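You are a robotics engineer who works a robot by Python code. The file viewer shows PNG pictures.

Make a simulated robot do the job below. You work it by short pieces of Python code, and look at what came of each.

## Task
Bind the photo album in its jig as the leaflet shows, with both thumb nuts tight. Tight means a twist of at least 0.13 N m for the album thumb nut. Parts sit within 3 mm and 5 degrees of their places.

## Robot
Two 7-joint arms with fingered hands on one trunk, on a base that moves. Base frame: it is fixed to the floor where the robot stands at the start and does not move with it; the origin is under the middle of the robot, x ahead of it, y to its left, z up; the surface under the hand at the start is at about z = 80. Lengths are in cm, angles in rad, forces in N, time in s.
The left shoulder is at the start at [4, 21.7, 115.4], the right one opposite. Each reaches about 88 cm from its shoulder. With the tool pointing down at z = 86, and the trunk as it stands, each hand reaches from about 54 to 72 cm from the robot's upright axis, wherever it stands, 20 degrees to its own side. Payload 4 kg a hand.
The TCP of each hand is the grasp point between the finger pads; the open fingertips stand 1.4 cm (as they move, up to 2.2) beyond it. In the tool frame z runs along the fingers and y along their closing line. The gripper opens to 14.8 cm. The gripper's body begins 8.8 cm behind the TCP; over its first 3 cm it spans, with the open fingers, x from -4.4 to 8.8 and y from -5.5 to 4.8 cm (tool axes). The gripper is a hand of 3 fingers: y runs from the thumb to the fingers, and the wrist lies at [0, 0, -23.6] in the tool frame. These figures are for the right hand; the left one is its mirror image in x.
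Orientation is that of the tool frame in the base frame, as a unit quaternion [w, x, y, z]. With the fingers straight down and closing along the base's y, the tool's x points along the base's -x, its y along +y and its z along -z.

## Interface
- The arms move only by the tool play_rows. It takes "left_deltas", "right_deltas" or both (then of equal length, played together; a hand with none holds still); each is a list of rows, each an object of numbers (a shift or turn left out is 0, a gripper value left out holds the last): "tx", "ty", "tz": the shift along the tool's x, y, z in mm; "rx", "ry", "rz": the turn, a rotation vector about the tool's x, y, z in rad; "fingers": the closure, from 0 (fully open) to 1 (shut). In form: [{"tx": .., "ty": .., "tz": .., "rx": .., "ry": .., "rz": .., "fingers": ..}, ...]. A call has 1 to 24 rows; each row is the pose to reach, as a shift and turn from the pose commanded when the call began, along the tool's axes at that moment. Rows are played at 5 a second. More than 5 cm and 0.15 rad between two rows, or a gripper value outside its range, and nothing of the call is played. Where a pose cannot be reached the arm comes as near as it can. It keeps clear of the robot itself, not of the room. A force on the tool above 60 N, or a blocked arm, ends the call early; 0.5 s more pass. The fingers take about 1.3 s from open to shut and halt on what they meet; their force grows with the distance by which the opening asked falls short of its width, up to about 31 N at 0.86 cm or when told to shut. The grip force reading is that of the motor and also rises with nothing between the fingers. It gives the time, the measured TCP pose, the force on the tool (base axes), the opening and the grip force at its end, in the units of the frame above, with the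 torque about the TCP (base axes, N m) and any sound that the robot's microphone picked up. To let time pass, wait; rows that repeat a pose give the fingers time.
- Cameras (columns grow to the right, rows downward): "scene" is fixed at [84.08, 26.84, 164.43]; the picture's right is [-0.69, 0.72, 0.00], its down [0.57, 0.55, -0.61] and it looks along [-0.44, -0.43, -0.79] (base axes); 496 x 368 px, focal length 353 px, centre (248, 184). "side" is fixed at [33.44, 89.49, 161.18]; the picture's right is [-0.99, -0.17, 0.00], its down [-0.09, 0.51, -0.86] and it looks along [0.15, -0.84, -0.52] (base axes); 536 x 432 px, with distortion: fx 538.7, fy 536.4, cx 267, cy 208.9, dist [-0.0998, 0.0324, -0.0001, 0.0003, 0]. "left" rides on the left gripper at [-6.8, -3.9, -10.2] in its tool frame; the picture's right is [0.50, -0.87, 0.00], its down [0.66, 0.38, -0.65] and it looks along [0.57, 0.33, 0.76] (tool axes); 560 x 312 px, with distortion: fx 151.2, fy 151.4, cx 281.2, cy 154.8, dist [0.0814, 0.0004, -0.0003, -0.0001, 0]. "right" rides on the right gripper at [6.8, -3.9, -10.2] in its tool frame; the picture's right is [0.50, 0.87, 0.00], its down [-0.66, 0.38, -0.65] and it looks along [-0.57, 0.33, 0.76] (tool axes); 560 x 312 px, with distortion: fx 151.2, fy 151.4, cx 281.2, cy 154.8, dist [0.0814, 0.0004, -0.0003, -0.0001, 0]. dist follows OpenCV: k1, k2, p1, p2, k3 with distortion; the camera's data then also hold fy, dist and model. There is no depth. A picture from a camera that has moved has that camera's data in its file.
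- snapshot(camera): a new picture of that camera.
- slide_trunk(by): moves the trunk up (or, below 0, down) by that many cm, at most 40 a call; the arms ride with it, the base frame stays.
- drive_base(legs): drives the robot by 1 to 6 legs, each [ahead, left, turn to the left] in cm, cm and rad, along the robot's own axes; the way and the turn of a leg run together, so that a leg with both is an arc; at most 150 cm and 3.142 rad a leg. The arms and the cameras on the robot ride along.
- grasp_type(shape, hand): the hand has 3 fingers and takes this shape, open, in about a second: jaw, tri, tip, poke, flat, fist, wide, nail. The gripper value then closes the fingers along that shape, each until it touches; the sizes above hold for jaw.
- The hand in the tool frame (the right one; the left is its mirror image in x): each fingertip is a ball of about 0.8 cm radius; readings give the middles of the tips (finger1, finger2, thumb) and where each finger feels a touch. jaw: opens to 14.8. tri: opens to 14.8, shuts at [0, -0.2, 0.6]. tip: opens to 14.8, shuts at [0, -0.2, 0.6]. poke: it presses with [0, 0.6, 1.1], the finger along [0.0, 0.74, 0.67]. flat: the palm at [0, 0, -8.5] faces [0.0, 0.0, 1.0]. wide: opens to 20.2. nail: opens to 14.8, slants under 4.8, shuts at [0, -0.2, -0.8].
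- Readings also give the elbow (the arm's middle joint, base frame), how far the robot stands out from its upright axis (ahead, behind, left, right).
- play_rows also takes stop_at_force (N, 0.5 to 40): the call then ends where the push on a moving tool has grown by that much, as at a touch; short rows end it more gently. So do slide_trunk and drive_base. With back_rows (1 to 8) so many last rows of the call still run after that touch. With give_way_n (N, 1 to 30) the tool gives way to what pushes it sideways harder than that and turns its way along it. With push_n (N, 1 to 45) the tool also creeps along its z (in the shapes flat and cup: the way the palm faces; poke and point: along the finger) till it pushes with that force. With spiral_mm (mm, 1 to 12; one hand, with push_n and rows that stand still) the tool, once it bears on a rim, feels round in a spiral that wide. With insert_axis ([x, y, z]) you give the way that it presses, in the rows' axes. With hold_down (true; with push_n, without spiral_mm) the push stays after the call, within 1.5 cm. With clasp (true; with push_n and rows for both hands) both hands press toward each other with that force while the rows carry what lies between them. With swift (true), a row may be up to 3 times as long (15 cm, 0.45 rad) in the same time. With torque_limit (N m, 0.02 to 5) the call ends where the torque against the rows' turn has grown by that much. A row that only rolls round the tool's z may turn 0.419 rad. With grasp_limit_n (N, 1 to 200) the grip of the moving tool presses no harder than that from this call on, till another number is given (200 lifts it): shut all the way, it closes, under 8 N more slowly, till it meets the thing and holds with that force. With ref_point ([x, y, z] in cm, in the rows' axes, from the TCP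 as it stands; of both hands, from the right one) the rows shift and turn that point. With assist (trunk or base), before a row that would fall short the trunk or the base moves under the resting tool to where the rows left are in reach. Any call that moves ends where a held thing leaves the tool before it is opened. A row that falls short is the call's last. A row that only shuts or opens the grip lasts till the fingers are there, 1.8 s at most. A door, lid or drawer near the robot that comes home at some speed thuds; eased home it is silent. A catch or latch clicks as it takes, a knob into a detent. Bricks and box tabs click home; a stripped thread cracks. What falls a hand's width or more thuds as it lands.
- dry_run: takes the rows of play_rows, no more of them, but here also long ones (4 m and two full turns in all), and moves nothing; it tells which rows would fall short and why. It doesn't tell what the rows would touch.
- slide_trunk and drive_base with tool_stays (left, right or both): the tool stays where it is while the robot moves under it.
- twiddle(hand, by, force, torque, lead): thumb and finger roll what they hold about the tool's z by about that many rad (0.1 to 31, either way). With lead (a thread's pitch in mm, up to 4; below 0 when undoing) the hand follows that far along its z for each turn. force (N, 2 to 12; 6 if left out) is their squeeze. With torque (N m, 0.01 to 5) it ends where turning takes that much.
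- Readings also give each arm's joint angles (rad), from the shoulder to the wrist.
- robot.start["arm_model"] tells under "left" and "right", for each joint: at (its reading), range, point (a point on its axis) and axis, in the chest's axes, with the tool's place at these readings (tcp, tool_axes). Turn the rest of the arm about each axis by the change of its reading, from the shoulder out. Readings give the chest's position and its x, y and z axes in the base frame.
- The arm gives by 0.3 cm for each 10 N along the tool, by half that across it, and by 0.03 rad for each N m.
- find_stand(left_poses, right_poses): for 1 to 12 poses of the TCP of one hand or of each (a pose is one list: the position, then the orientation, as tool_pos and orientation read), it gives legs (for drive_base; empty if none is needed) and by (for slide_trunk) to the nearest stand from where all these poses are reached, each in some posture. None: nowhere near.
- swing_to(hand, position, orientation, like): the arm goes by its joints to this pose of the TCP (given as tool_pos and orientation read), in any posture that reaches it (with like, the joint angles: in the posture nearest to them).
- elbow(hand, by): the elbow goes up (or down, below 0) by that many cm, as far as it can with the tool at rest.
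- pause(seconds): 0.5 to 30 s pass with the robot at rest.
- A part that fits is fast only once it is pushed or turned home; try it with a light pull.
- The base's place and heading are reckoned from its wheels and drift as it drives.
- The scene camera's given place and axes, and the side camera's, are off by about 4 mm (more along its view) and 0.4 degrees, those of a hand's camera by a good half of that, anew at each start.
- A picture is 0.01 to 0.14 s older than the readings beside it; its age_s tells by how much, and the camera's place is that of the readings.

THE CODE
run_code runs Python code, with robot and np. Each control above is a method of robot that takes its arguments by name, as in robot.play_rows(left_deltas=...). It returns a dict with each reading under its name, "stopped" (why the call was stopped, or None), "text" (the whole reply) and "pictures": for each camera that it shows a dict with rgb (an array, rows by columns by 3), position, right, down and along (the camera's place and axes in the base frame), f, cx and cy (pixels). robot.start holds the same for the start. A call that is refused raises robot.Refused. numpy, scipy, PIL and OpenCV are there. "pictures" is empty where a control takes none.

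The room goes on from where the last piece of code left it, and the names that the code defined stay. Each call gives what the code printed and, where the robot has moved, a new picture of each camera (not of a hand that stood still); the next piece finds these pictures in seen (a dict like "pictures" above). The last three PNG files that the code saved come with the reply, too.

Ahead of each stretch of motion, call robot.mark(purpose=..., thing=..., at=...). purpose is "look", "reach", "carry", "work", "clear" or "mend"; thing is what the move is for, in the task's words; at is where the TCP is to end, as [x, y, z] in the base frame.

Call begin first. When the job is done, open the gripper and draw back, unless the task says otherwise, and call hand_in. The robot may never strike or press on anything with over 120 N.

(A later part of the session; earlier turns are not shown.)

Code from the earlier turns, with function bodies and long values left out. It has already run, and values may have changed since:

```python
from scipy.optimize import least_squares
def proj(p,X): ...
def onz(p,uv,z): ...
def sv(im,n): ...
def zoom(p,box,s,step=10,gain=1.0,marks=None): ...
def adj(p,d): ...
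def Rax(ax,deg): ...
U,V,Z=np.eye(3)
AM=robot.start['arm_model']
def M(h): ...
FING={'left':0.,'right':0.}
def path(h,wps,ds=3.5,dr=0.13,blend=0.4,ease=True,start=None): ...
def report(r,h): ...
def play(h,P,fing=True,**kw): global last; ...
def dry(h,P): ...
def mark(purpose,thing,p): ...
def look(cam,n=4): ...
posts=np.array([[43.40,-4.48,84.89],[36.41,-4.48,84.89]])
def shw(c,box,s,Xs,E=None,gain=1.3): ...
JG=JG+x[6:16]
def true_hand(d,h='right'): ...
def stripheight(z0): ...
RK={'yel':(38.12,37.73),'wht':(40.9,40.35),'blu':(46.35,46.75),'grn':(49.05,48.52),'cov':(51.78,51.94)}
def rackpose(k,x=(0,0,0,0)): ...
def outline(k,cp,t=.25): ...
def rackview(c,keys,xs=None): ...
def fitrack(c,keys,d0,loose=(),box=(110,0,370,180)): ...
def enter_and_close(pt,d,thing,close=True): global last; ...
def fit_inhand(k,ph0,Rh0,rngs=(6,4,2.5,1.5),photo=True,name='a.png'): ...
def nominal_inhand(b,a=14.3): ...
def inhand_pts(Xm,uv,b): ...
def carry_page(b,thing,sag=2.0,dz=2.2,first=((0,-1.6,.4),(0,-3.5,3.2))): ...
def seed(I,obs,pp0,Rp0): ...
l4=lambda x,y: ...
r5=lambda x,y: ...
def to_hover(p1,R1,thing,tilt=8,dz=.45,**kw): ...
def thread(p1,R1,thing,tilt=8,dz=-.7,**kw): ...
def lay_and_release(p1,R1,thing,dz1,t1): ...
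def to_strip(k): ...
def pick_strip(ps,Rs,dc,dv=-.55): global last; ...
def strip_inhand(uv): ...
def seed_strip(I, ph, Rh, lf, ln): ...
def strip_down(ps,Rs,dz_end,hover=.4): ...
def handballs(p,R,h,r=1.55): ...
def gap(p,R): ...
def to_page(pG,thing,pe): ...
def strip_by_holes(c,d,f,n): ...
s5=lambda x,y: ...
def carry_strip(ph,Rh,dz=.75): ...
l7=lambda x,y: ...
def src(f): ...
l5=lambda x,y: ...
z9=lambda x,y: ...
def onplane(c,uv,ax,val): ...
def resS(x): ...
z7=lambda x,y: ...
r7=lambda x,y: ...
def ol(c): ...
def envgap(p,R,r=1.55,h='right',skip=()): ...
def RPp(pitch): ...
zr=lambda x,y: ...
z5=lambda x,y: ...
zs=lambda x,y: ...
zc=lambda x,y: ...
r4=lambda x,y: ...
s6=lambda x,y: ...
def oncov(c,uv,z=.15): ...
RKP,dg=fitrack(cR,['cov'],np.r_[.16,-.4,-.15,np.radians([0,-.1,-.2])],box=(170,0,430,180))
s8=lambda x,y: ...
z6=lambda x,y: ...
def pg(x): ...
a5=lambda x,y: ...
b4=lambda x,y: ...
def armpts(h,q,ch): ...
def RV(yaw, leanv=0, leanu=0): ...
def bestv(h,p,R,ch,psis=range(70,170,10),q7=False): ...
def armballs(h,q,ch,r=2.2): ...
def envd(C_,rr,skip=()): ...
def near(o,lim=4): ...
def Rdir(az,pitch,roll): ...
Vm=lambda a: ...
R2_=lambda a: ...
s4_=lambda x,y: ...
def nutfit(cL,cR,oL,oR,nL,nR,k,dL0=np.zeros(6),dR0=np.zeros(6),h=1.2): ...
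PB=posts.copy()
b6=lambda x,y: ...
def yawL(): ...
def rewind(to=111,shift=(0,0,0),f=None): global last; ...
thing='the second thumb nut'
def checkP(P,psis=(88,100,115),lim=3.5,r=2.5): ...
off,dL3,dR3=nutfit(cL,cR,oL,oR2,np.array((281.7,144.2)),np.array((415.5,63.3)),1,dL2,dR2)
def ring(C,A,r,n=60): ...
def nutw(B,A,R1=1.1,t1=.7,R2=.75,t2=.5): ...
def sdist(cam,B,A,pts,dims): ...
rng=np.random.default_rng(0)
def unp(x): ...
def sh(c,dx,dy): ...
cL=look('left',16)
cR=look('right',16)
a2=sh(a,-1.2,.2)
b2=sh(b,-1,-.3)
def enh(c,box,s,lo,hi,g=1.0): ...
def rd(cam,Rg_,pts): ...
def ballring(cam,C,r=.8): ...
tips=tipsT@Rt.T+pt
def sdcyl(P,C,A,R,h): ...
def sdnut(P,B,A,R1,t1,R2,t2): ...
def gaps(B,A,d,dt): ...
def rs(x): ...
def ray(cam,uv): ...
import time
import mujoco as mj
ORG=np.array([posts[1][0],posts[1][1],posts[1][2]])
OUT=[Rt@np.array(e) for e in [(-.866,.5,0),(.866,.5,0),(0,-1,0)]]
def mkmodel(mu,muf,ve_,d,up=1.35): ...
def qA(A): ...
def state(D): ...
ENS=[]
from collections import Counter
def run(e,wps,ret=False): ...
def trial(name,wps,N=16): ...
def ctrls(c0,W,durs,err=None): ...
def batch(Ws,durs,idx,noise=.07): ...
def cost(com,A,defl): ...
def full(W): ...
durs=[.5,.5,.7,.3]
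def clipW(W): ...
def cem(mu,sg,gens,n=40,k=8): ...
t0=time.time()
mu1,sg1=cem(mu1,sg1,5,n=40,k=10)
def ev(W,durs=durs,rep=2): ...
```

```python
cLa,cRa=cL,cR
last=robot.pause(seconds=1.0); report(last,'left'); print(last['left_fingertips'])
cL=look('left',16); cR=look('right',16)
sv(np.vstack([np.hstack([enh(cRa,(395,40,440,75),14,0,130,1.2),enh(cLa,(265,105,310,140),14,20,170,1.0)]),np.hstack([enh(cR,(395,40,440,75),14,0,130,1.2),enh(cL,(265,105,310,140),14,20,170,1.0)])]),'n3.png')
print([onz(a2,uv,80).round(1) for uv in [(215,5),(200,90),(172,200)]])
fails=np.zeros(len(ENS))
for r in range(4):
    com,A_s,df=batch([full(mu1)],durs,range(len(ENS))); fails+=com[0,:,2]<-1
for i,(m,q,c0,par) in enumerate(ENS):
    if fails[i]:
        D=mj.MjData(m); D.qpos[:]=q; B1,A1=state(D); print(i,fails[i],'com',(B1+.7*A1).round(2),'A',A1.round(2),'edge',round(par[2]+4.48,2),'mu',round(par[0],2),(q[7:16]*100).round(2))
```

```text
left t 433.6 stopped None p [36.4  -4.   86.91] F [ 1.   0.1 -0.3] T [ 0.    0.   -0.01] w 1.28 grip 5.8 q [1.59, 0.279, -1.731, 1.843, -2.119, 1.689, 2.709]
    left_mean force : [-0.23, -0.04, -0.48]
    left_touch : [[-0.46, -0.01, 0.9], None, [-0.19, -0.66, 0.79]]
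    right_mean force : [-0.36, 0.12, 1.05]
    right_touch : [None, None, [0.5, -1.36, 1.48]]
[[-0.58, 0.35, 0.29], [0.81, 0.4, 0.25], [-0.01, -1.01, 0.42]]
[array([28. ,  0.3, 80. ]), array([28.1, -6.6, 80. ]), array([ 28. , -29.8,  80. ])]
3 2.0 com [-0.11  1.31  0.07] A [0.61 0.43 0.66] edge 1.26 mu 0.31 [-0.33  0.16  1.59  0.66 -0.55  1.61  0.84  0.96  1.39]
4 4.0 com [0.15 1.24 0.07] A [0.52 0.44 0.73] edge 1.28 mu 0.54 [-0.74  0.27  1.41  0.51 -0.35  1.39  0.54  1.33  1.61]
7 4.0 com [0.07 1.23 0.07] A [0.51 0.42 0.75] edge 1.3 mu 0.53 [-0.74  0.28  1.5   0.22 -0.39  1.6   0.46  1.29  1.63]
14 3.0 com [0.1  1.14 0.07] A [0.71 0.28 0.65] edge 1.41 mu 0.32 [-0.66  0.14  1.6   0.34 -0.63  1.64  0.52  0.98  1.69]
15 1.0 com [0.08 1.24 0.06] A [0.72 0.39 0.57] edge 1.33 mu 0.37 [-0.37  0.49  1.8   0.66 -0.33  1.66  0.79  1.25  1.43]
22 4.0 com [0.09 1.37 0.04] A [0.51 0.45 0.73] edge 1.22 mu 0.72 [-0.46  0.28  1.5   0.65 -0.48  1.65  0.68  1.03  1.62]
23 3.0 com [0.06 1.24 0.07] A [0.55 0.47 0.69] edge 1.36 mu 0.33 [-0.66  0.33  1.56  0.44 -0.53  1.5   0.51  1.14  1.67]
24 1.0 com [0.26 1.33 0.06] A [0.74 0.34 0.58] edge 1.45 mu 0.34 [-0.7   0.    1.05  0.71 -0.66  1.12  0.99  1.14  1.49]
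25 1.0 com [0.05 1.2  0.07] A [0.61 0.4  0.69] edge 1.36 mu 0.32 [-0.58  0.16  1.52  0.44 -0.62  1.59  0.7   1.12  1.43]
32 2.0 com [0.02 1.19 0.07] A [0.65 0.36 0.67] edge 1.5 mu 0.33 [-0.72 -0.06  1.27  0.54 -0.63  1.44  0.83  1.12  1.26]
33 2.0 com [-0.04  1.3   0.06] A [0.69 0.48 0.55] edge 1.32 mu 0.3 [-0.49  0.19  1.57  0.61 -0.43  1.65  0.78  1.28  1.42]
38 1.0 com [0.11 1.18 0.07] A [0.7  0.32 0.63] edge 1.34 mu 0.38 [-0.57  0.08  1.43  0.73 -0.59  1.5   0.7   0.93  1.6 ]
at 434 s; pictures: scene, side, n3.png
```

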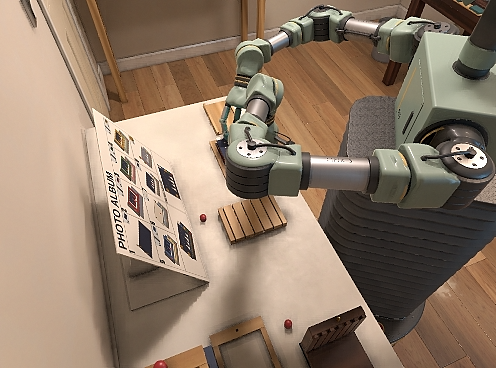

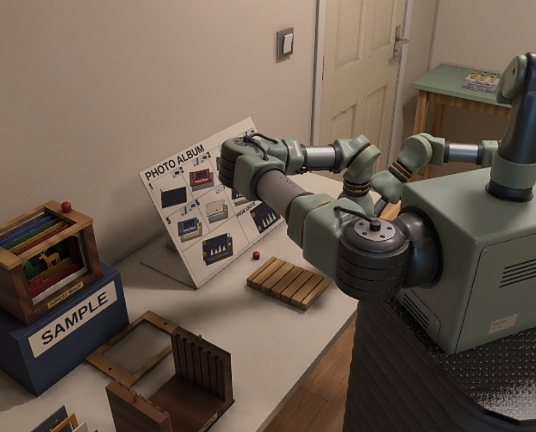

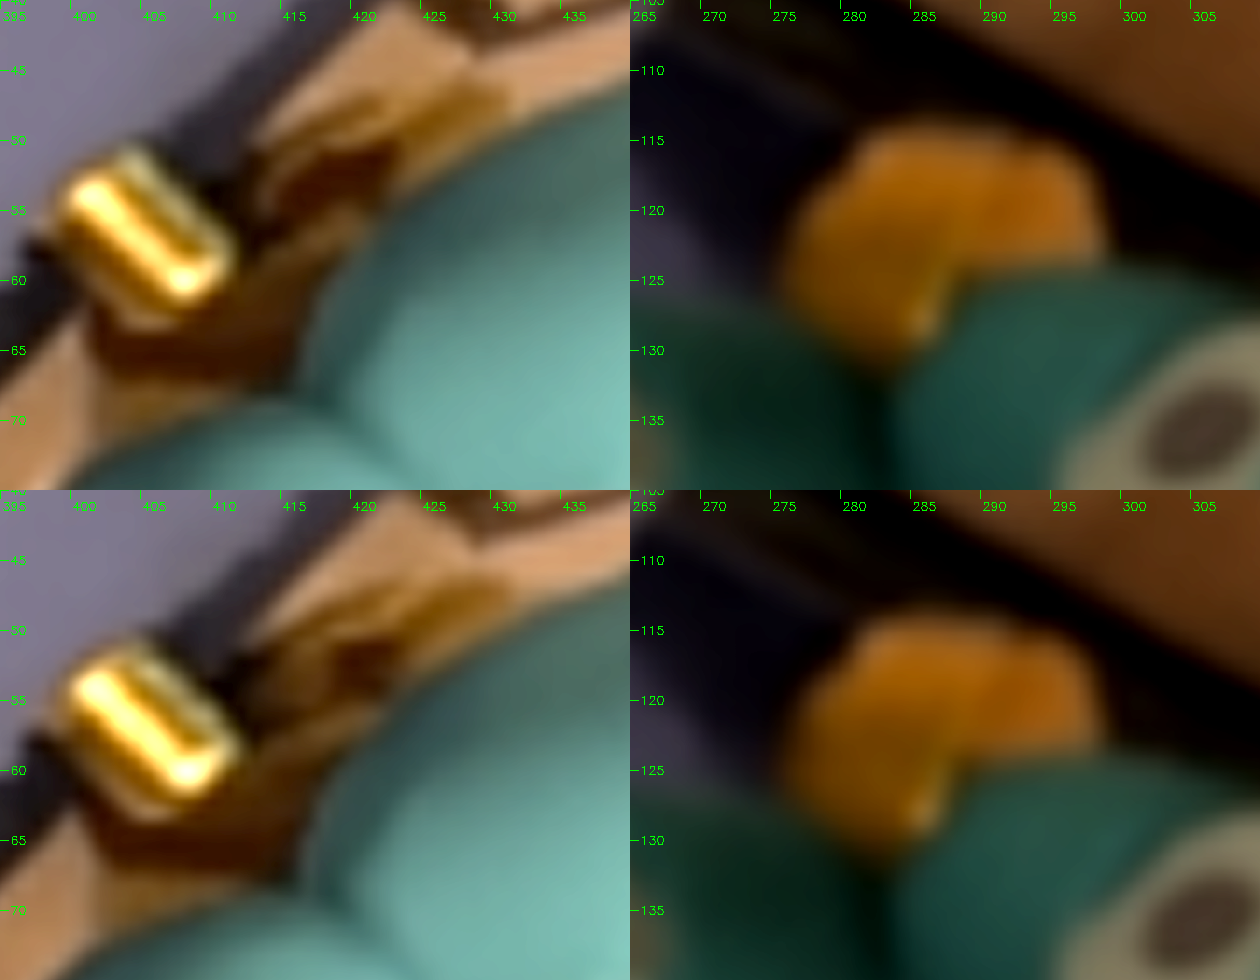

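```python
ENS0=list(ENS); EN2=[]; t0=time.time(); n=0
while time.time()-t0<40 and len(EN2)<40:
    n+=1; par=(rng.uniform(.35,1.0),rng.uniform(1.0,2.0),-3.1+rng.normal()*.08,(1.08,.75,.76,.45),rng.uniform(1.2,1.8))
    B0=np.array([-.34,.9,-.36])+rng.normal(size=3)*.1; A0=np.array([.66,.46,.58])+rng.normal(size=3)*.1; A0/=np.linalg.norm(A0)
    T0_=tips-ORG+np.array([.0,.08,.05])+rng.normal(size=3)*.12+rng.normal(size=(3,3))*.06
    m=mkmodel(*par); m.opt.timestep=.002; m.geom_solref[:7,0]=.005; D=mj.MjData(m); D.qpos[:3]=B0/100; D.qpos[3:7]=qA(A0); D.qpos[7:]=T0_.ravel()/100; D.ctrl[:]=T0_.ravel()/100
    q0=D.qpos[:7].copy()
    for i in range(120): mj.mj_step(m,D); D.qvel[:6]*=.3; D.ctrl[:]=D.qpos[7:]
    T1=D.qpos[7:].reshape(3,3).copy(); e=T1[2]-T1[0]; e/=np.linalg.norm(e); Fp=rng.choice([.4,1,2,4])
    T1[0]+=e*Fp/900; T1[2]-=e*Fp/900; T1[:,2]-=rng.uniform(0,.0003); D.ctrl[:]=T1.ravel()
    for i in range(100): mj.mj_step(m,D); D.qvel[:6]*=.5
    mj.mj_step(m,D,300); B1,A1=state(D); T1=D.qpos[7:].reshape(3,3)*100; cs={(int(c.geom1),int(c.geom2)) for c in D.contact}
    if np.linalg.norm(B1-[-.34,.9,-.36])<.3 and A1@[.66,.46,.59]>.975 and np.abs(T1-(tips-ORG)).max()<.55 and np.abs(D.qvel[3:6]).max()<.3 and (7,5) in cs and (9,5) in cs: EN2.append((m,D.qpos.copy(),D.ctrl.copy(),par+(Fp,)))
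print(n,len(EN2),Counter(e[3][-1] for e in EN2))
ENS=EN2
def full(W): W=np.array(W,float).reshape(-1,5); return np.vstack([W,W[-1]+[0,0,.2,0,.7],W[-1]+[0,0,1.5,0,.8]])
durs=[.5,.5,.7,.3,.2]
ev(mu1)
for W in [[(-.7,-.2,-.1,0,0),(-1.3,-.8,-.2,0,0),(-1.4,-2,-.2,0,0)],[(-.7,-.2,-.3,0,0),(-1.3,-.8,-.4,0,0),(-1.4,-2,-.4,0,0)],[(-.8,0,0,0,0),(-1.4,-.6,0,0,0),(-1.4,-2,0,0,0)],[(-.8,0,0,.3,0),(-1.2,-.6,0,.6,0),(-1.2,-2,0,.9,0)],[(-.2,-.1,0,.4,0),(-.5,-.3,0,.9,0),(-.7,-1,0,1.5,0)],[(0,0,.5,0,0),(0,0,1.2,0,0),(0,-2.5,1.2,0,0)]]:
    print(W,end=' '); ev(W,durs,1)
```

```text
112 40 Counter({np.float64(2.0): 13, np.float64(0.4): 12, np.float64(1.0): 9, np.float64(4.0): 6})
Traceback (most recent call last):
  File "code205", line 18, in <module>
    ev(mu1)
    ~~^^^^^
  File "code203", line 4, in ev
    r=[batch([full(W)],durs,range(len(ENS))) for _ in range(rep)]; com=np.vstack([x[0][0] for x in r]); A_s=np.vstack([x[1][0] for x in r]); df=np.concatenate([x[2][0] for x in r]); on=com[:,2]>-1; up=on&(A_s[:,2]>.97)
       ~~~~~^^^^^^^^^^^^^^^^^^^^^^^^^^^^^^^^
  File "code200", line 18, in batch
    m,q,c0,par=ENS[i]; ms.append(m); st.append(np.r_[0,q,np.zeros(m.nv)]); cs.append(ctrls(c0,W,durs,errs[i]))
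                                                                                     ~~~~~^^^^^^^^^^^^^^^^^^^
  File "code200", line 8, in ctrls
    X=np.stack([np.interp(t,tt,W[:,i]) for i in range(5)],1); Q=(T-cen)[None]+OUTA[None]*X[:,4,None,None]
                ~~~~~~~~~^^^^^^^^^^^^^
ValueError: fp and xp are not of the same length.
at 434 s; pictures: none, as the robot has not moved
```

```python
ev(mu1,durs,1)
for W in [[(-.7,-.2,-.1,0,0),(-1.3,-.8,-.2,0,0),(-1.4,-2,-.2,0,0)],[(-.7,-.2,-.3,0,0),(-1.3,-.8,-.4,0,0),(-1.4,-2,-.4,0,0)],[(-.8,0,0,0,0),(-1.4,-.6,0,0,0),(-1.4,-2,0,0,0)],[(-.8,0,0,.3,0),(-1.2,-.6,0,.6,0),(-1.2,-2,0,.9,0)],[(-.2,-.1,0,.4,0),(-.5,-.3,0,.9,0),(-.7,-1,0,1.5,0)],[(0,0,.5,0,0),(0,0,1.2,0,0),(0,-2.5,1.2,0,0)]]:
    print(W,end=' '); ev(W,durs,1)
```

```text
on 0.9 up 0.2 lean 0.7 com [-0.8   0.89 -0.11] [0.28 0.35 0.08] defl 0.37 0.6
[(-0.7, -0.2, -0.1, 0, 0), (-1.3, -0.8, -0.2, 0, 0), (-1.4, -2, -0.2, 0, 0)] on 0.68 up 0.05 lean 0.62 com [-0.84  0.74 -0.06] [0.27 0.38 0.05] defl 0.35 0.65
[(-0.7, -0.2, -0.3, 0, 0), (-1.3, -0.8, -0.4, 0, 0), (-1.4, -2, -0.4, 0, 0)] on 0.9 up 0.05 lean 0.82 com [-1.05  0.46 -0.06] [0.2  0.38 0.05] defl 0.51 0.94
[(-0.8, 0, 0, 0, 0), (-1.4, -0.6, 0, 0, 0), (-1.4, -2, 0, 0, 0)] on 0.72 up 0.1 lean 0.6 com [-0.69  0.96 -0.1 ] [0.28 0.34 0.08] defl 0.24 0.48
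[(-0.8, 0, 0, 0.3, 0), (-1.2, -0.6, 0, 0.6, 0), (-1.2, -2, 0, 0.9, 0)] on 0.75 up 0.15 lean 0.6 com [-0.58  1.1  -0.12] [0.17 0.15 0.08] defl 0.22 0.44
[(-0.2, -0.1, 0, 0.4, 0), (-0.5, -0.3, 0, 0.9, 0), (-0.7, -1, 0, 1.5, 0)] on 0.78 up 0.12 lean 0.57 com [-0.58  1.12 -0.1 ] [0.27 0.25 0.08] defl 0.25 0.56
[(0, 0, 0.5, 0, 0), (0, 0, 1.2, 0, 0), (0, -2.5, 1.2, 0, 0)] on 0.42 up 0.02 lean 0.22 com [-0.33  0.93 -0.02] [0.36 0.79 0.09] defl 0.21 0.37
at 434 s; pictures: none, as the robot has not moved
```

```python
ENS=EN2+ENS0[:20]
def clipW(W):
    W=W.reshape(-1,3,5).copy(); W[...,4]=0; W[...,2]=np.clip(W[...,2],-.7,.5); return W.reshape(-1,15)
def cost(com,A,defl):
    on=com[...,2]>-1
    return np.where(on,.2*(A[...,2]<.97)+.3*(A[...,2]<.75)+.25*np.clip(com[...,1]-.5,0,1),2.0)+.8*np.clip(defl-.6,0,2)
t0=time.time()
mu2,sg2=cem(np.array([(-.75,-.3,-.35,.1,0),(-1.5,-.6,-.35,.1,0),(-1.4,-1.8,-.3,0,0)]).ravel(),np.tile([.35,.3,.15,.25,0],3),6,n=30,k=16)
ev(mu2,durs,2); print(time.time()-t0)
```

```text
0 mean 0.89 mu 0.47 elite 0.56
1 mean 0.65 mu 0.24 elite 0.36
2 mean 0.75 mu 0.34 elite 0.42
3 mean 0.68 mu 0.56 elite 0.5
4 mean 0.53 mu 0.67 elite 0.34
5 mean 0.46 mu 0.38 elite 0.27
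[[-0.5  -0.65 -0.45  0.31  0.  ]
 [-1.46 -0.58 -0.38  0.09  0.  ]
 [-1.35 -1.73 -0.36 -0.11  0.  ]]
on 0.88 up 0.05 lean 0.83 com [-1.09  0.43 -0.07] [0.15 0.29 0.05] defl 0.54 1.04
253.22669196128845
at 434 s; pictures: none, as the robot has not moved
```

```python
t0=time.time()
mu3,sg3=cem(mu2,sg2,5,n=25,k=24)
ev(mu3,durs,3); print(sg3.round(2),time.time()-t0)
```

```text
0 mean 0.41 mu 0.37 elite 0.32
1 mean 0.6 mu 0.55 elite 0.43
2 mean 0.37 mu 0.33 elite 0.31
3 mean 0.44 mu 0.61 elite 0.31
4 mean 0.46 mu 0.47 elite 0.34
[[-0.48 -0.38 -0.48  0.16  0.  ]
 [-1.61 -0.53 -0.37  0.03  0.  ]
 [-1.27 -1.78 -0.39 -0.13  0.  ]]
on 0.94 up 0.09 lean 0.84 com [-1.12  0.27 -0.07] [0.17 0.42 0.06] defl 0.52 0.95
[0.13 0.07 0.07 0.14 0.   0.18 0.1  0.05 0.04 0.   0.07 0.08 0.04 0.05 0.  ] 255.94776058197021
at 434 s; pictures: none, as the robot has not moved
```

```python
p0,R0=M('left'); pS,RS0=p0.copy(),R0.copy()
mark('mend',thing,p0+[-1.3,-1.8,-.4])
W=[(-.17,-.13,-.15,.04),(-.34,-.26,-.3,.08),(-.5,-.38,-.43,.12),(-.75,-.42,-.42,.1),(-.75,-.42,-.42,.1)]
play('left',[(p0+w[:3],Rax(Z,np.degrees(w[3]))@R0,None) for w in np.array(W)],fing=False,stop_at_force=15)
print(last['left_fingertips'])
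def views(n=8):
    global cL,cR,a2,b2
    cL=look('left',n); cR=look('right',n); a2=sh(adj(cL,dL3),-1.2,.2); b2=sh(adj(cR,dR3),-1,-.3)
    sv(np.hstack([zoom(cR,(385,20,465,100),9,gain=1.9),zoom(cL,(245,85,325,165),9,gain=1.5)]),'n3.png')
views()
```

```text
left t 435.3 stopped stopped in row 5 (left hand): the force on the tool changed by as much as was asked; the commanded pose now lies on the row's line, as far along as the tool got p [35.67 -4.36 86.54] F [ 0.5 -0.3 -0.5] T [ 0.1  -0.03 -0.04] w 0.98 grip 10.5 q [1.576, 0.258, -1.721, 1.841, -2.142, 1.714, 2.826]
    left joints allow a turn about the tool's z of : [5.934, -0.698]
    stopped in row 5 (left hand) : the force on the tool changed by as much as was asked; the commanded pose now lies on the row's line, as far along as the tool got
   err [0.01 0.06 0.05] [ 0.57 -0.31  0.12]
[[-0.44, 0.28, 0.27], [0.55, 0.17, 0.14], [-0.02, -0.88, 0.4]]
at 436 s; pictures: scene, left, side, n3.png
```

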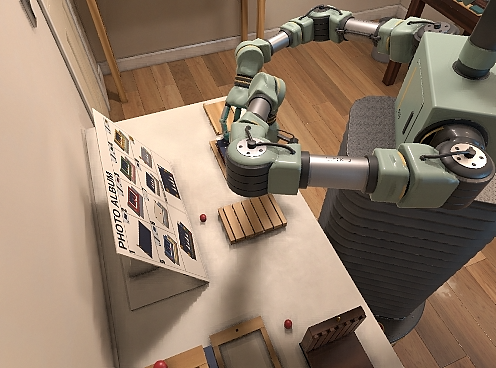

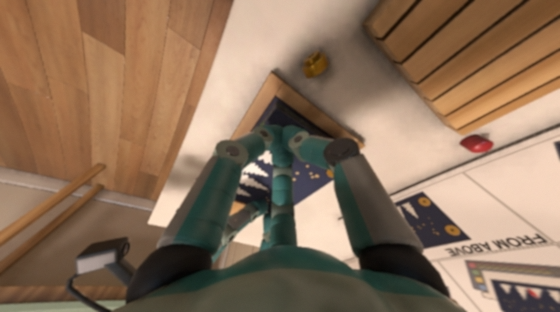

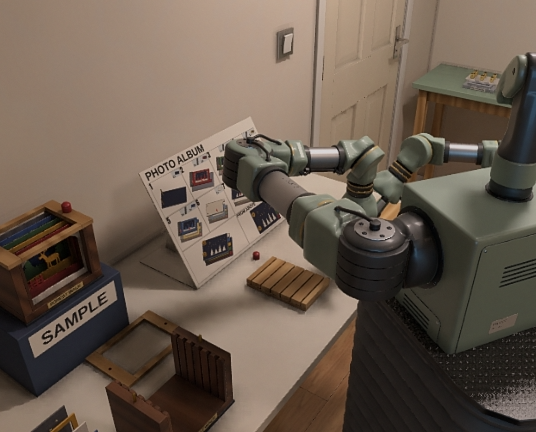

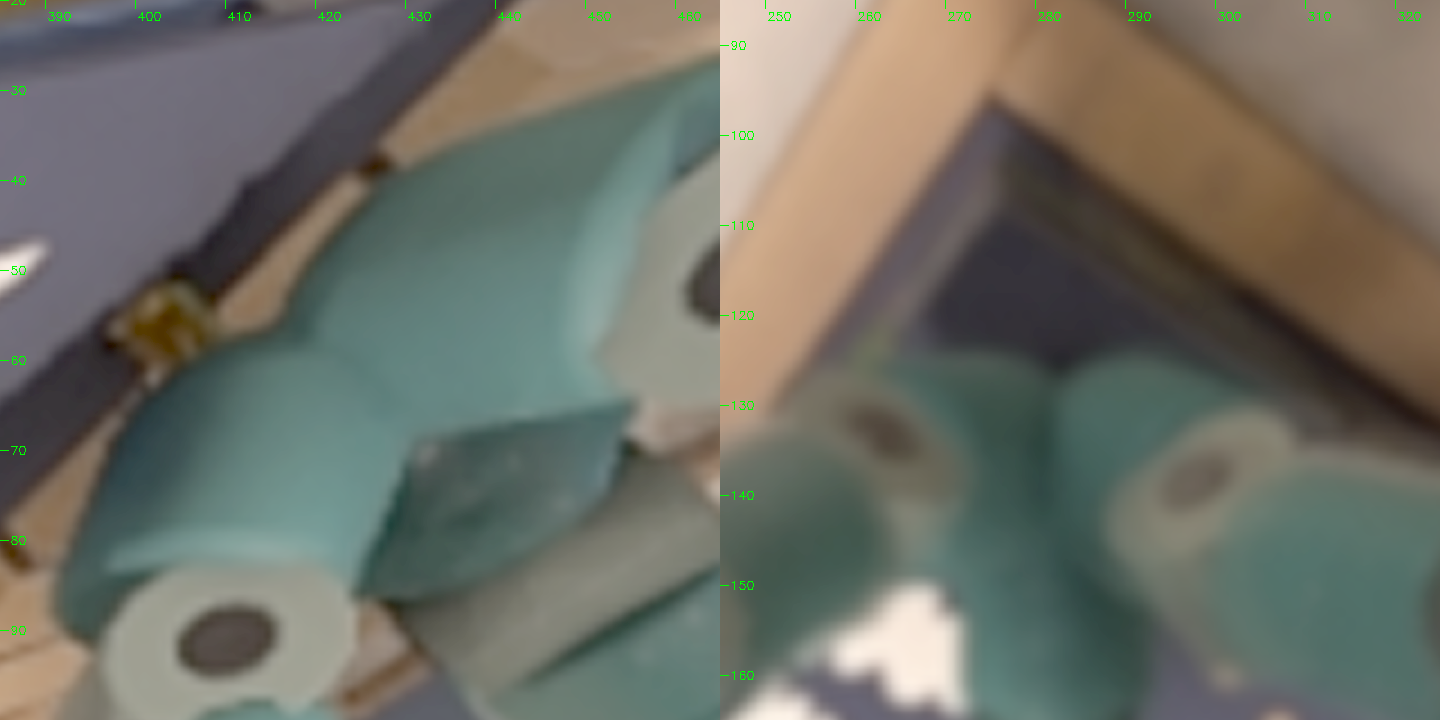

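```python
cL=look('left',12); cS=look('scene',12); cD=look('side',8); cR=look('right',8)
a2=sh(adj(cL,dL3),-1.2,.2)
Xn=onz(a2,(316,64),80.8); print(Xn, proj(cS,Xn), proj(cD,Xn), proj(cR,Xn))
u_,v_=proj(cS,Xn).round().astype(int)
sv(np.hstack([zoom(cL,(296,44,336,84),17,step=5,gain=1.5),zoom(cS,(u_-20,v_-20,u_+20,v_+20),17,step=5,gain=1.3)]),'n3.png')
sv(zoom(cL,(220,0,420,170),6,gain=1.2),'n2.png')
```

```text
[35.392  1.11  80.8  ] [269.098 181.984] [342.305 275.565] [429.442   6.547]
at 436 s; pictures: n3.png, n2.png
```

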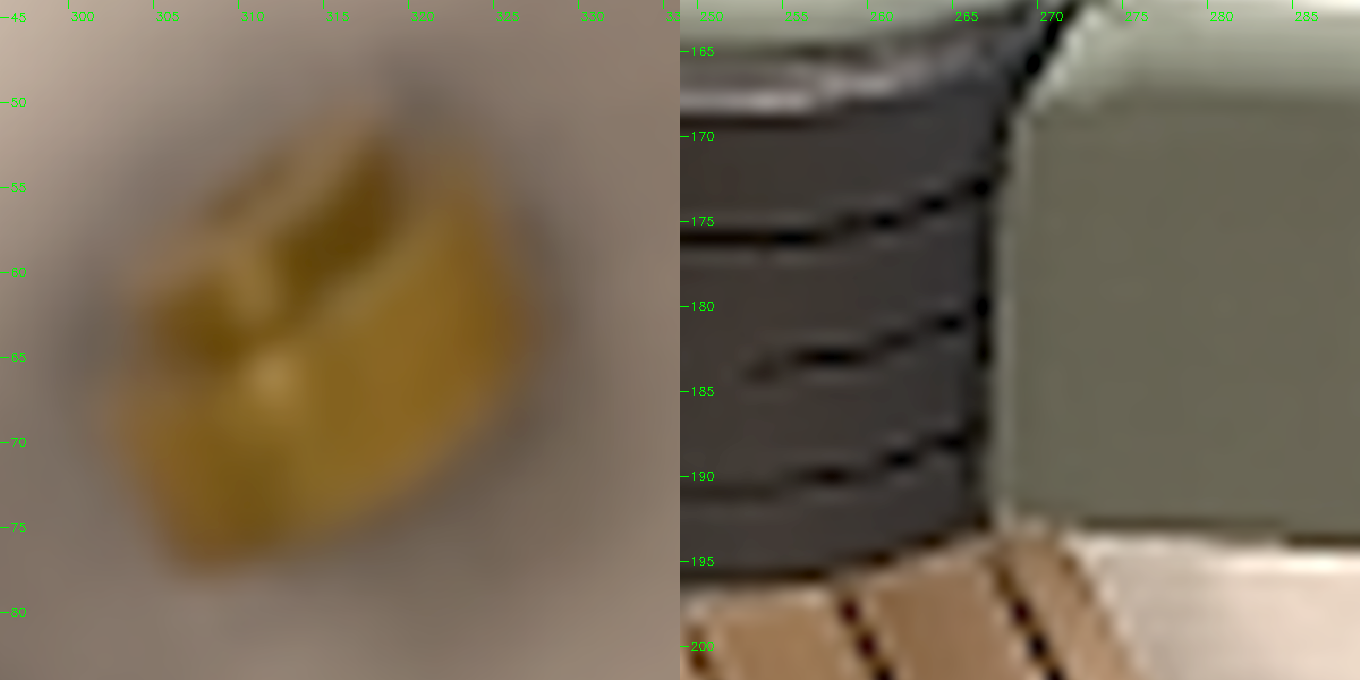

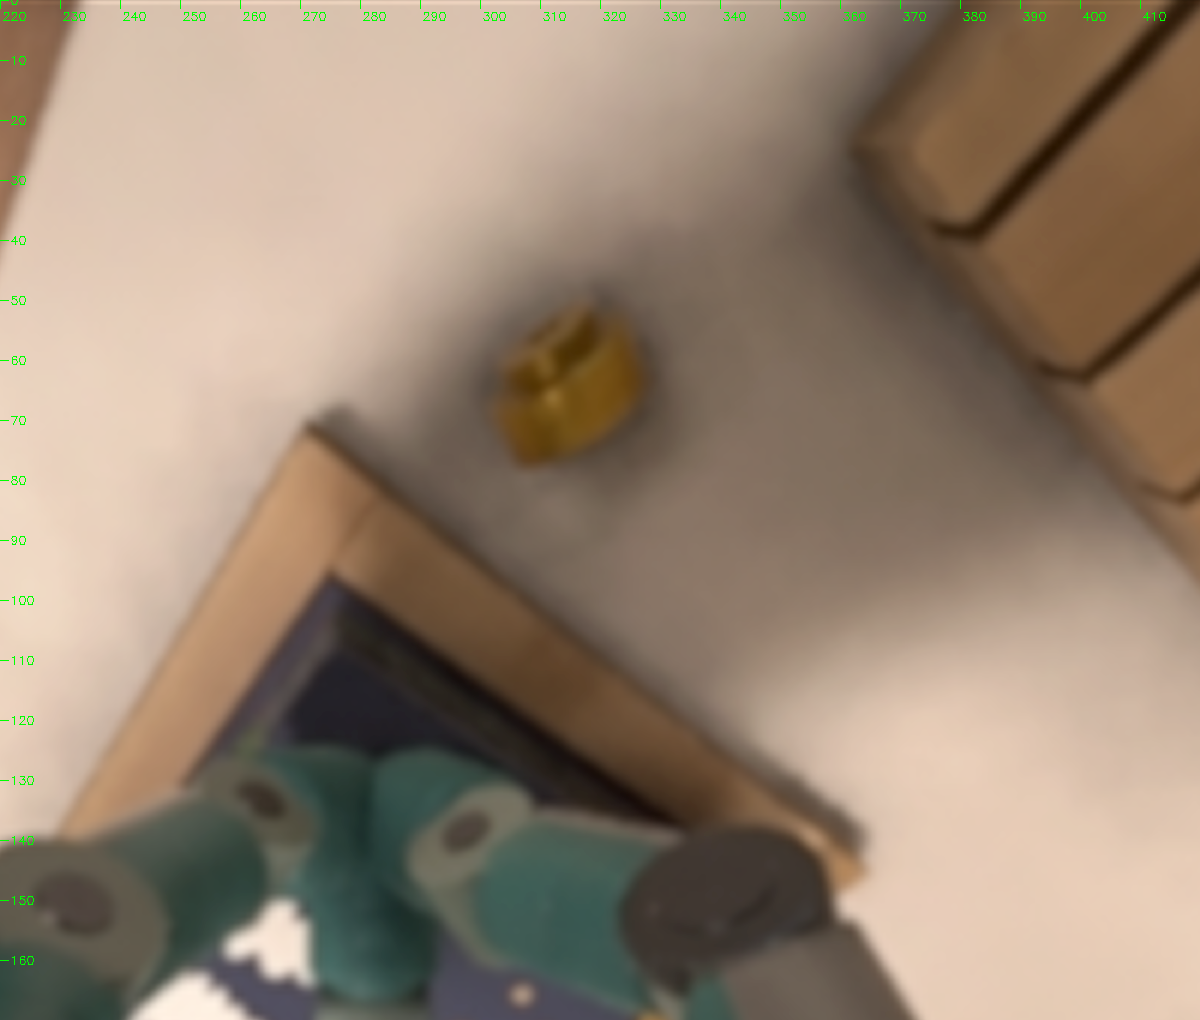

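```python
print(proj(a2,np.array([(JG[5],JG[7],JG[9]),(JG[6],JG[7],JG[9])])).round(1))
a3=sh(a2,*(np.array([270.6,70.8])-proj(a2,np.array((JG[5],JG[7],JG[9])))))
Zs=17
sil=np.array([(125,280),(230,195),(350,105),(385,120),(450,150),(500,220),(540,335),(490,420),(400,490),(300,545),(190,578),(145,510),(100,410)])/Zs+[296,44]
def unw(x):
    A=np.array([np.cos(x[2])*np.cos(x[3]),np.sin(x[2])*np.cos(x[3]),np.sin(x[3])]); C=np.array([x[0],x[1],80+x[4]]); return C-A*(x[7]+x[5]/2),A,(x[4],x[5],x[6],x[7]),C
def rs(x):
    B,A,d,C=unw(x); return np.r_[sdist(a3,B,A,sil,d)/.5,x[3]/.02,(x[4]-1.1)/.05,(x[5]-.75)/.1,(x[6]-.75)/.1,(x[7]-.45)/.1]
s=least_squares(rs,[35.5,1.1,-.35,0,1.1,.75,.75,.45],jac=lambda x:np.array([(rs(x+e*.01)-rs(x-e*.01))/.02 for e in np.eye(8)]).T)
B,A,dN,Cw=unw(s.x); print(s.fun.round(1),Cw.round(2),np.degrees(s.x[2]).round(1),np.round(dN,2)); Aw=A
sv(shw(a3,(296,44,336,84),17,nutw(B,A,*dN),gain=1.5),'n3.png')
print('rack corner',onz(a3,(362,24),80).round(1),onz(a3,(420,98),80).round(1),onz(a3,(372,24),82).round(1),RK,RKP)
print(AM['left'][6] if isinstance(AM,dict) and isinstance(AM['left'],list) else robot.start['arm_model']['left'])
```

```text
[[272.8  72.3]
 [367.3 146.1]]
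[-0.3  1.2 -0.8  0.3 -0.   0.6  0.1 -0.7 -0.2  0.4  0.3  0.6 -0.2  0.1 -1.6  0.3 -0.5 -0.2] [35.56  0.97 81.02] -20.7 [1.02 0.78 0.7  0.43]
rack corner [36.9  5.  80. ] [47.   4.9 80. ] [36.7  4.9 82. ] {'cov': (51.72, 51.98)} {'cov': (array([51.712, 18.075, 80.74 ]), array([[-0.   ,  0.025, -1.   ],
       [-1.   , -0.   ,  0.   ],
       [ 0.   ,  1.   ,  0.025]]))}
{'at': [1.98496, 0.0178, -1.56451, 1.43117, -1.8305, 2.00783, -0.80791], 'range': [[-1.15192, 2.96706], [-0.40143, 2.56563], [-2.56563, 2.56563], [0.03491, 2.51327], [-2.86234, 2.86234], [-2.86234, 2.86234], [-3.00197, 3.00197]], 'point': [[3.57, 14.89, 0.06], [3.57, 21.9, 0.05], [13.58, 22.11, 4.5], [36.98, 19.58, 14.92], [40.95, 11.28, 16.75], [43.61, -7.37, 18.1], [43.65, -7.39, 12.6]], 'axis': [[0.0, -1.0, 0.0022], [-0.4059, 0.002, 0.9139], [-0.9138, -0.0187, -0.4058], [0.406, -0.0082, -0.9138], [-0.1408, 0.9875, -0.0714], [0.595, 0.6277, 0.502], [-0.0066, 0.0034, 1.0]], 'slides': [False, False, False, False, False, False, False], 'tcp': [43.76, -7.45, -5.47], 'tool_axes': [[-1.0, -0.0001, -0.0066], [0.0, 1.0, -0.0034], [0.0066, -0.0034, -1.0]]}
at 436 s; pictures: n3.png
```

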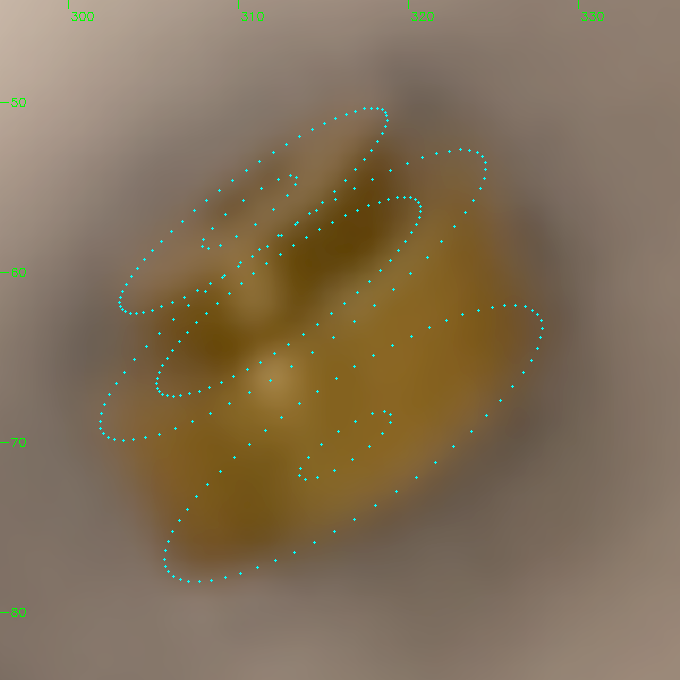

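```python
OUTsave=list(OUT)
Ah=np.array([Aw[0],Aw[1],0]); Ah/=np.linalg.norm(Ah); Nh=np.cross(Z,Ah)
OUT=[Rax(Z,120)@Ah,Rax(Z,240)@Ah,Ah]
def tipsim(zc,lat,mu,L,sp=2.5,muf=1.5):
    m=mkmodel(mu,muf,-3.1,(1.02,.8,.7,.42),2.0); D=mj.MjData(m)
    D.qpos[:3]=(Cw-Ah*.82-ORG)/100; D.qpos[3:7]=qA(Ah); st=np.r_[Cw[:2],zc]+Ah*1.6+Nh*lat-ORG
    T=np.array([[0,30,10],[0,40,10],st]); D.qpos[7:]=T.ravel()/100; D.ctrl[:]=D.qpos[7:]
    n=int(L/sp/.02)
    for i in range(1,n+1): D.ctrl[6:]=(st-Ah*L*i/n)/100; mj.mj_step(m,D,20)
    mj.mj_step(m,D,900); B1,A1=state(D); c=B1+A1*.7+ORG-Cw
    return A1[2],c@Ah,c@Nh
for zc in (81.5,81.8,82.1,82.4):
    for L in (1.8,2.4):
        r=np.array([tipsim(zc,lat,mu,L) for lat in (-.4,0,.3) for mu in (.3,.6,1.0)]); print(zc,L,'up',(r[:,0]>.97).sum(),'of',len(r),r[:,0].round(1),r[r[:,0]>.97,1:].mean(0).round(2),r[r[:,0]>.97,1:].std(0).round(2))
```

```text
code212:14: RuntimeWarning: Mean of empty slice.
  r=np.array([tipsim(zc,lat,mu,L) for lat in (-.4,0,.3) for mu in (.3,.6,1.0)]); print(zc,L,'up',(r[:,0]>.97).sum(),'of',len(r),r[:,0].round(1),r[r[:,0]>.97,1:].mean(0).round(2),r[r[:,0]>.97,1:].std(0).round(2))
numpy/_core/_methods.py:136: RuntimeWarning: invalid value encountered in divide
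  ret = um.true_divide(
numpy/_core/_methods.py:222: RuntimeWarning: Degrees of freedom <= 0 for slice
  ret = _var(a, axis=axis, dtype=dtype, out=out, ddof=ddof,
numpy/_core/_methods.py:180: RuntimeWarning: invalid value encountered in divide
  arrmean = um.true_divide(arrmean, div, out=arrmean,
numpy/_core/_methods.py:211: RuntimeWarning: invalid value encountered in divide
  ret = um.true_divide(
81.5 1.8 up 0 of 9 [0.6 0.7 0.7 0.6 0.8 0.8 0.6 0.8 0.8] [nan nan] [nan nan]
81.5 2.4 up 2 of 9 [0.6 0.8 0.8 0.6 1.  1.  0.6 0.9 0.9] [-1.65  0.  ] [0. 0.]
81.8 1.8 up 7 of 9 [1.  1.  1.  1.  1.  1.  1.  0.6 0.6] [-1.57  0.35] [0.23 0.92]
81.8 2.4 up 7 of 9 [1.  1.  1.  1.  1.  1.  1.  0.6 0.6] [-1.83  0.35] [0.44 0.92]
82.1 1.8 up 5 of 9 [1.  0.6 0.6 1.  1.  1.  1.  0.9 0.9] [-1.6   0.06] [0.21 1.02]
82.1 2.4 up 9 of 9 [1. 1. 1. 1. 1. 1. 1. 1. 1.] [-1.5   0.07] [0.22 1.03]
82.4 1.8 up 9 of 9 [1. 1. 1. 1. 1. 1. 1. 1. 1.] [-1.78  0.  ] [0.17 0.18]
82.4 2.4 up 9 of 9 [1. 1. 1. 1. 1. 1. 1. 1. 1.] [-1.74 -0.02] [0.19 0.19]
at 436 s; pictures: none, as the robot has not moved
```

```python
OUT=OUTsave
p0,R0=M('left'); yw=np.degrees(np.arctan2(Ah[1],Ah[0]))+60; Rn=RV(yw)
OFFL=np.array([0,.25,.3])
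st=np.r_[(Cw-Ah*.7)[:2],84.0]+OFFL
FING['left']=.99
P=path('left',[(p0+[0,.4,1.6],RV(yawL()-10),.93),(st+[0,-1.2,3.4],RV(yw+25),.77),(st,Rn,.755)],ds=1.5,dr=.14)
print(len(P))
if dry('left',P):
    mark('mend',thing,st); play('left',P,stop_at_force=8); print(last['left_fingertips'])
cL=look('left',8)
sv(zoom(cL,(220,80,340,190),9,gain=1.4),'n3.png')
```

```text
13
dry: 13 every row is in reach
left t 440.6 stopped None p [35.07  1.44 84.48] F [-0.   0.5  0. ] T [ 0.   -0.03 -0.01] w 3.5 grip 0.1 q [1.665, 0.349, -1.92, 2.047, -2.068, 1.478, 1.517]
    right_touch : [None, None, [0.47, -1.44, 1.58]]
    left joints allow a turn about the tool's z of : [4.538, -2.094]
   err [ 0.17 -0.03  0.18] [-0.09  0.24  0.53]
[[-2.19, 1.36, 0.49], [2.15, 1.25, 0.61], [0.01, -2.6, 0.71]]
at 441 s; pictures: scene, left, side, n3.png
```

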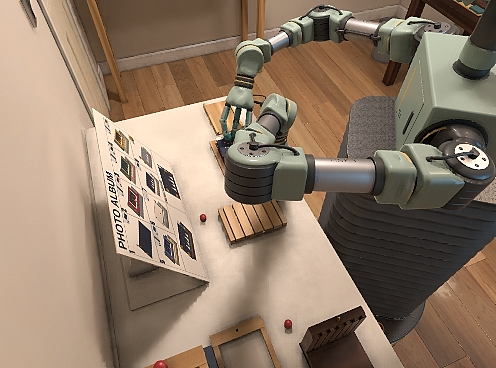

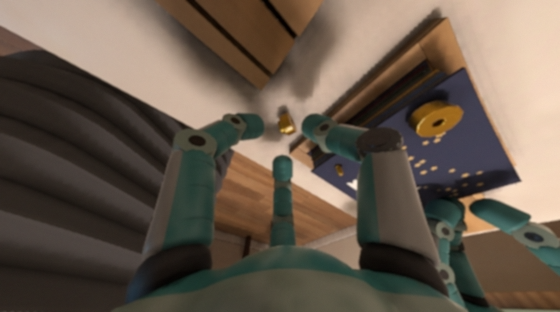

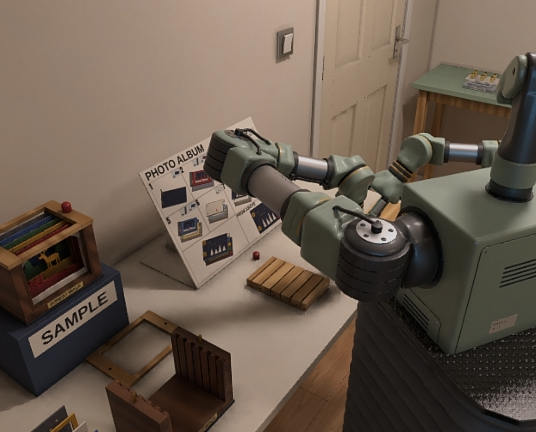

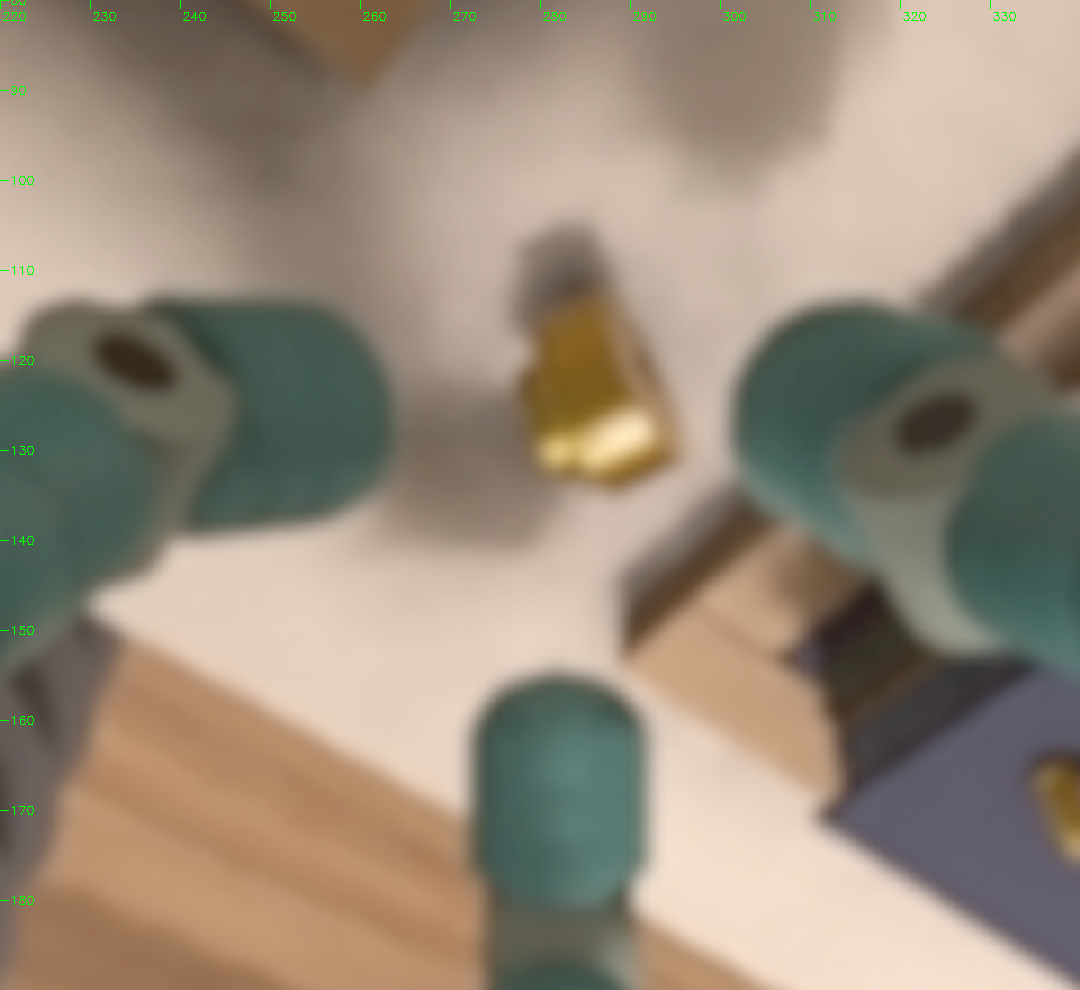

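```python
sv(np.hstack([zoom(cL,(400,10,480,150),6,gain=1.3),zoom(cL,(280,130,360,190),9,gain=1.3)[:540].repeat(1,0) if False else np.vstack([zoom(cL,(280,130,360,190),9,gain=1.3),np.zeros((300,720,3),np.uint8)])]),'n3.png')
F_=np.array([(JG[5],JG[7],JG[9]),(JG[6],JG[7],JG[9]),PB[0]+[0,0,1.2],PB[1],posts[1],Cw]); print(proj(cL,F_).round(1))
```

```text
[[287.8 152.7]
 [441.5  17.3]
 [432.1 120.3]
 [336.1 164.8]
 [338.9 172. ]
 [287.9 124.5]]
at 441 s; pictures: n3.png
```

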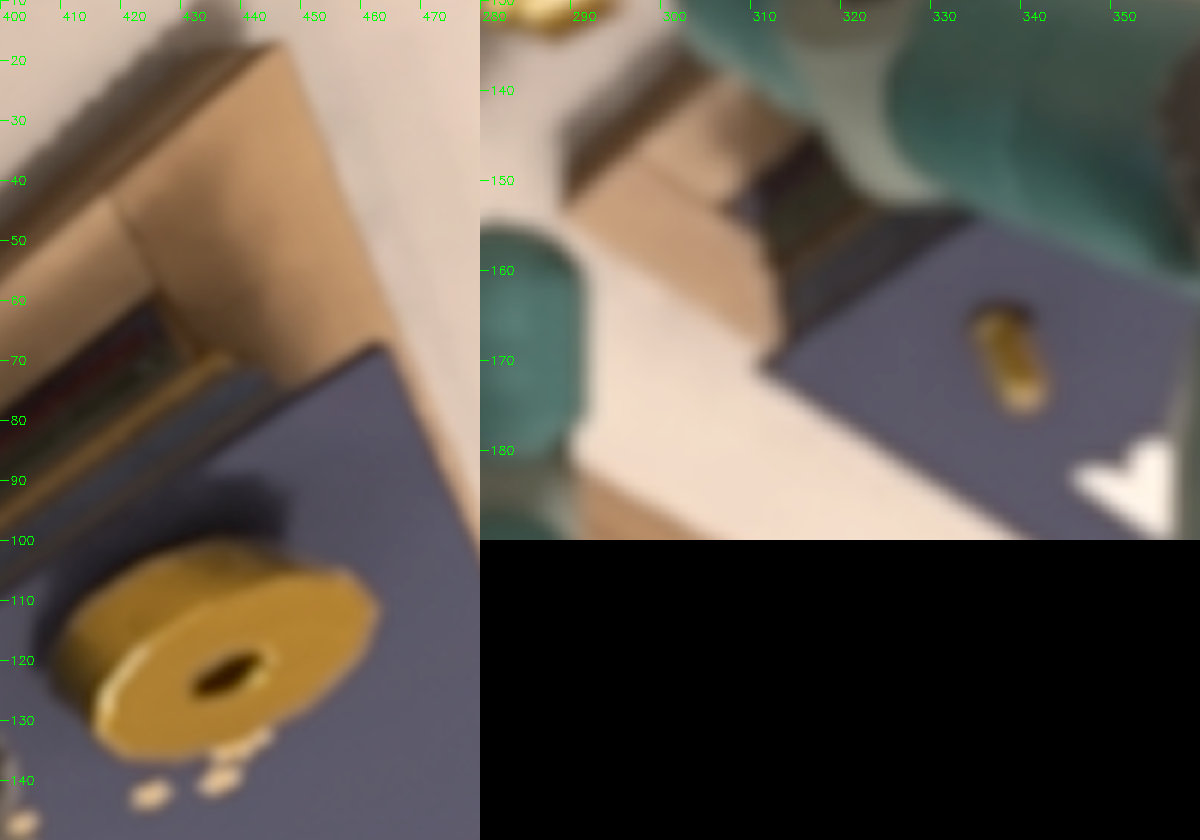

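```python
def calL(c,Xs,uvs,sg=.8,d0=np.array([0,-.25,-.3,0,0,0])):
    s=least_squares(lambda d:np.r_[((proj(adj(c,d),np.array(Xs))-uvs)/sg).ravel(),(d[:3]-d0[:3])/.3,(d[3:]-d0[3:])/.006],d0); print('res',s.fun.round(1)); return s.x
dW=calL(cL,F_[:5],np.array([(289,153.2),(447,17),(438,122.5),(337.8,165.5),(340.5,173.3)]))
a3=adj(cL,dW); pt,Rt=true_hand(dW,'left'); print('true',pt.round(2),'rep-true',(M('left')[0]-pt).round(2))
sil=np.array([(520,375),(540,325),(600,292),(640,350),(672,410),(683,455),(615,487),(560,478),(535,450)])/9+[220,80]
def rs(x):
    B,A,d,C=unw(np.r_[x,0,1.02,.8,.7,.42]); return sdist(a3,B,A,sil,d)/.5
s=least_squares(rs,[35.5,1.1,-.35],jac=lambda x:np.array([(rs(x+e*.01)-rs(x-e*.01))/.02 for e in np.eye(3)]).T); B,A,dN,Cw2=unw(np.r_[s.x,0,1.02,.8,.7,.42]); print(s.fun.round(1),Cw2.round(2),np.degrees(s.x[2]).round(1))
th=pt+Rt@np.array([0,-2.6,.65]); print('thumb along,lat,z',((th-Cw2)@Ah).round(2),((th-Cw2)@Nh).round(2),th[2].round(2))
sv(shw(a3,(260,100,330,150),14,nutw(B,A,*dN)+[ballring(a3,th)],gain=1.4),'n3.png')
```

```text
res [-0.1  0.5  0.4 -0.3 -1.  -0.8  0.2  0.8  0.5  0.4 -0.3  1.1  0.3  0.3  0.4  0.4]
true [34.97  1.52 84.29] rep-true [ 0.1  -0.08  0.19]
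[ 0.8  0.4 -0.4  1.   0.6 -0.   1.3  0.3  0.1] [35.56  1.24 81.02] -15.5
thumb along,lat,z 1.95 0.08 83.62
at 441 s; pictures: n3.png
```

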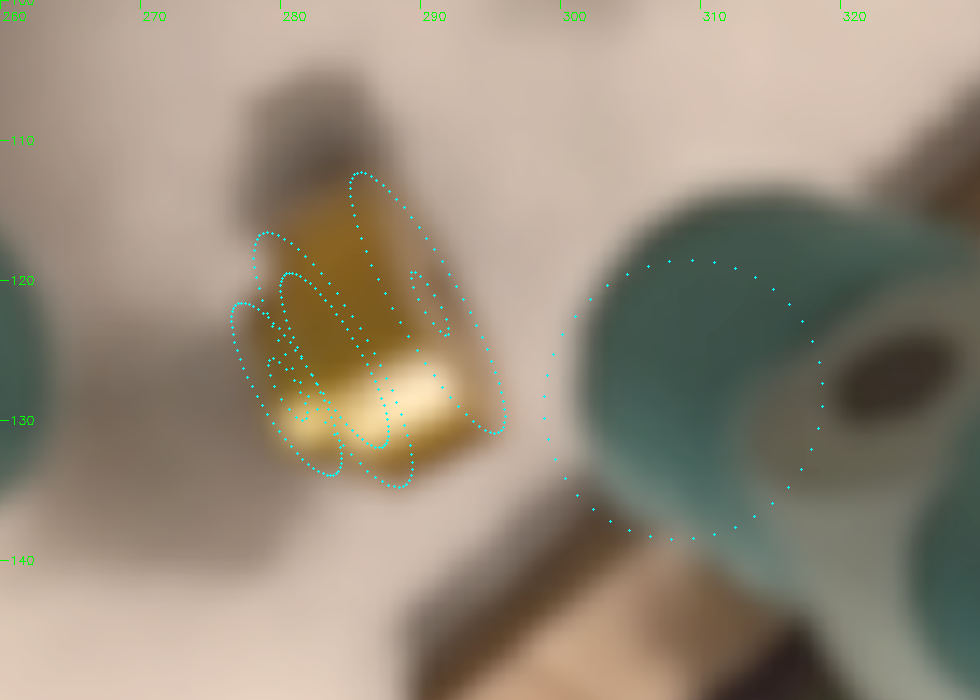

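```python
p0,R0=M('left'); Ad=Rax(Z,2.5)@Ah
W=[(-.1,-.6),(-.3,-1.1),(-.65,-1.27),(-1.05,-1.27),(-1.45,-1.27),(-1.85,-1.27),(-2.25,-1.27),(-2.6,-1.27),(-2.6,-1.27)]
mark('mend',thing,p0+Ad*-2.6+Z*-1.27)
play('left',[(p0+Ad*a_+Z*z_,R0,None) for a_,z_ in W],fing=False,stop_at_force=5)
cL=look('left',8)
sv(zoom(cL,(220,80,340,190),9,gain=1.4),'n3.png')
```

```text
left t 443.0 stopped None p [32.49  2.3  83.22] F [-0.2 -0.2 -0.1] T [-0.   -0.01 -0.01] w 3.5 grip 0.0 q [1.641, 0.318, -1.944, 2.11, -2.122, 1.463, 1.632]
    right_touch : [None, None, [0.49, -1.38, 1.41]]
    left joints allow a turn about the tool's z of : [4.887, -1.92]
   err [-0.11  0.05  0.01] [0. 0. 0.]
at 443 s; pictures: scene, left, side, n3.png
```

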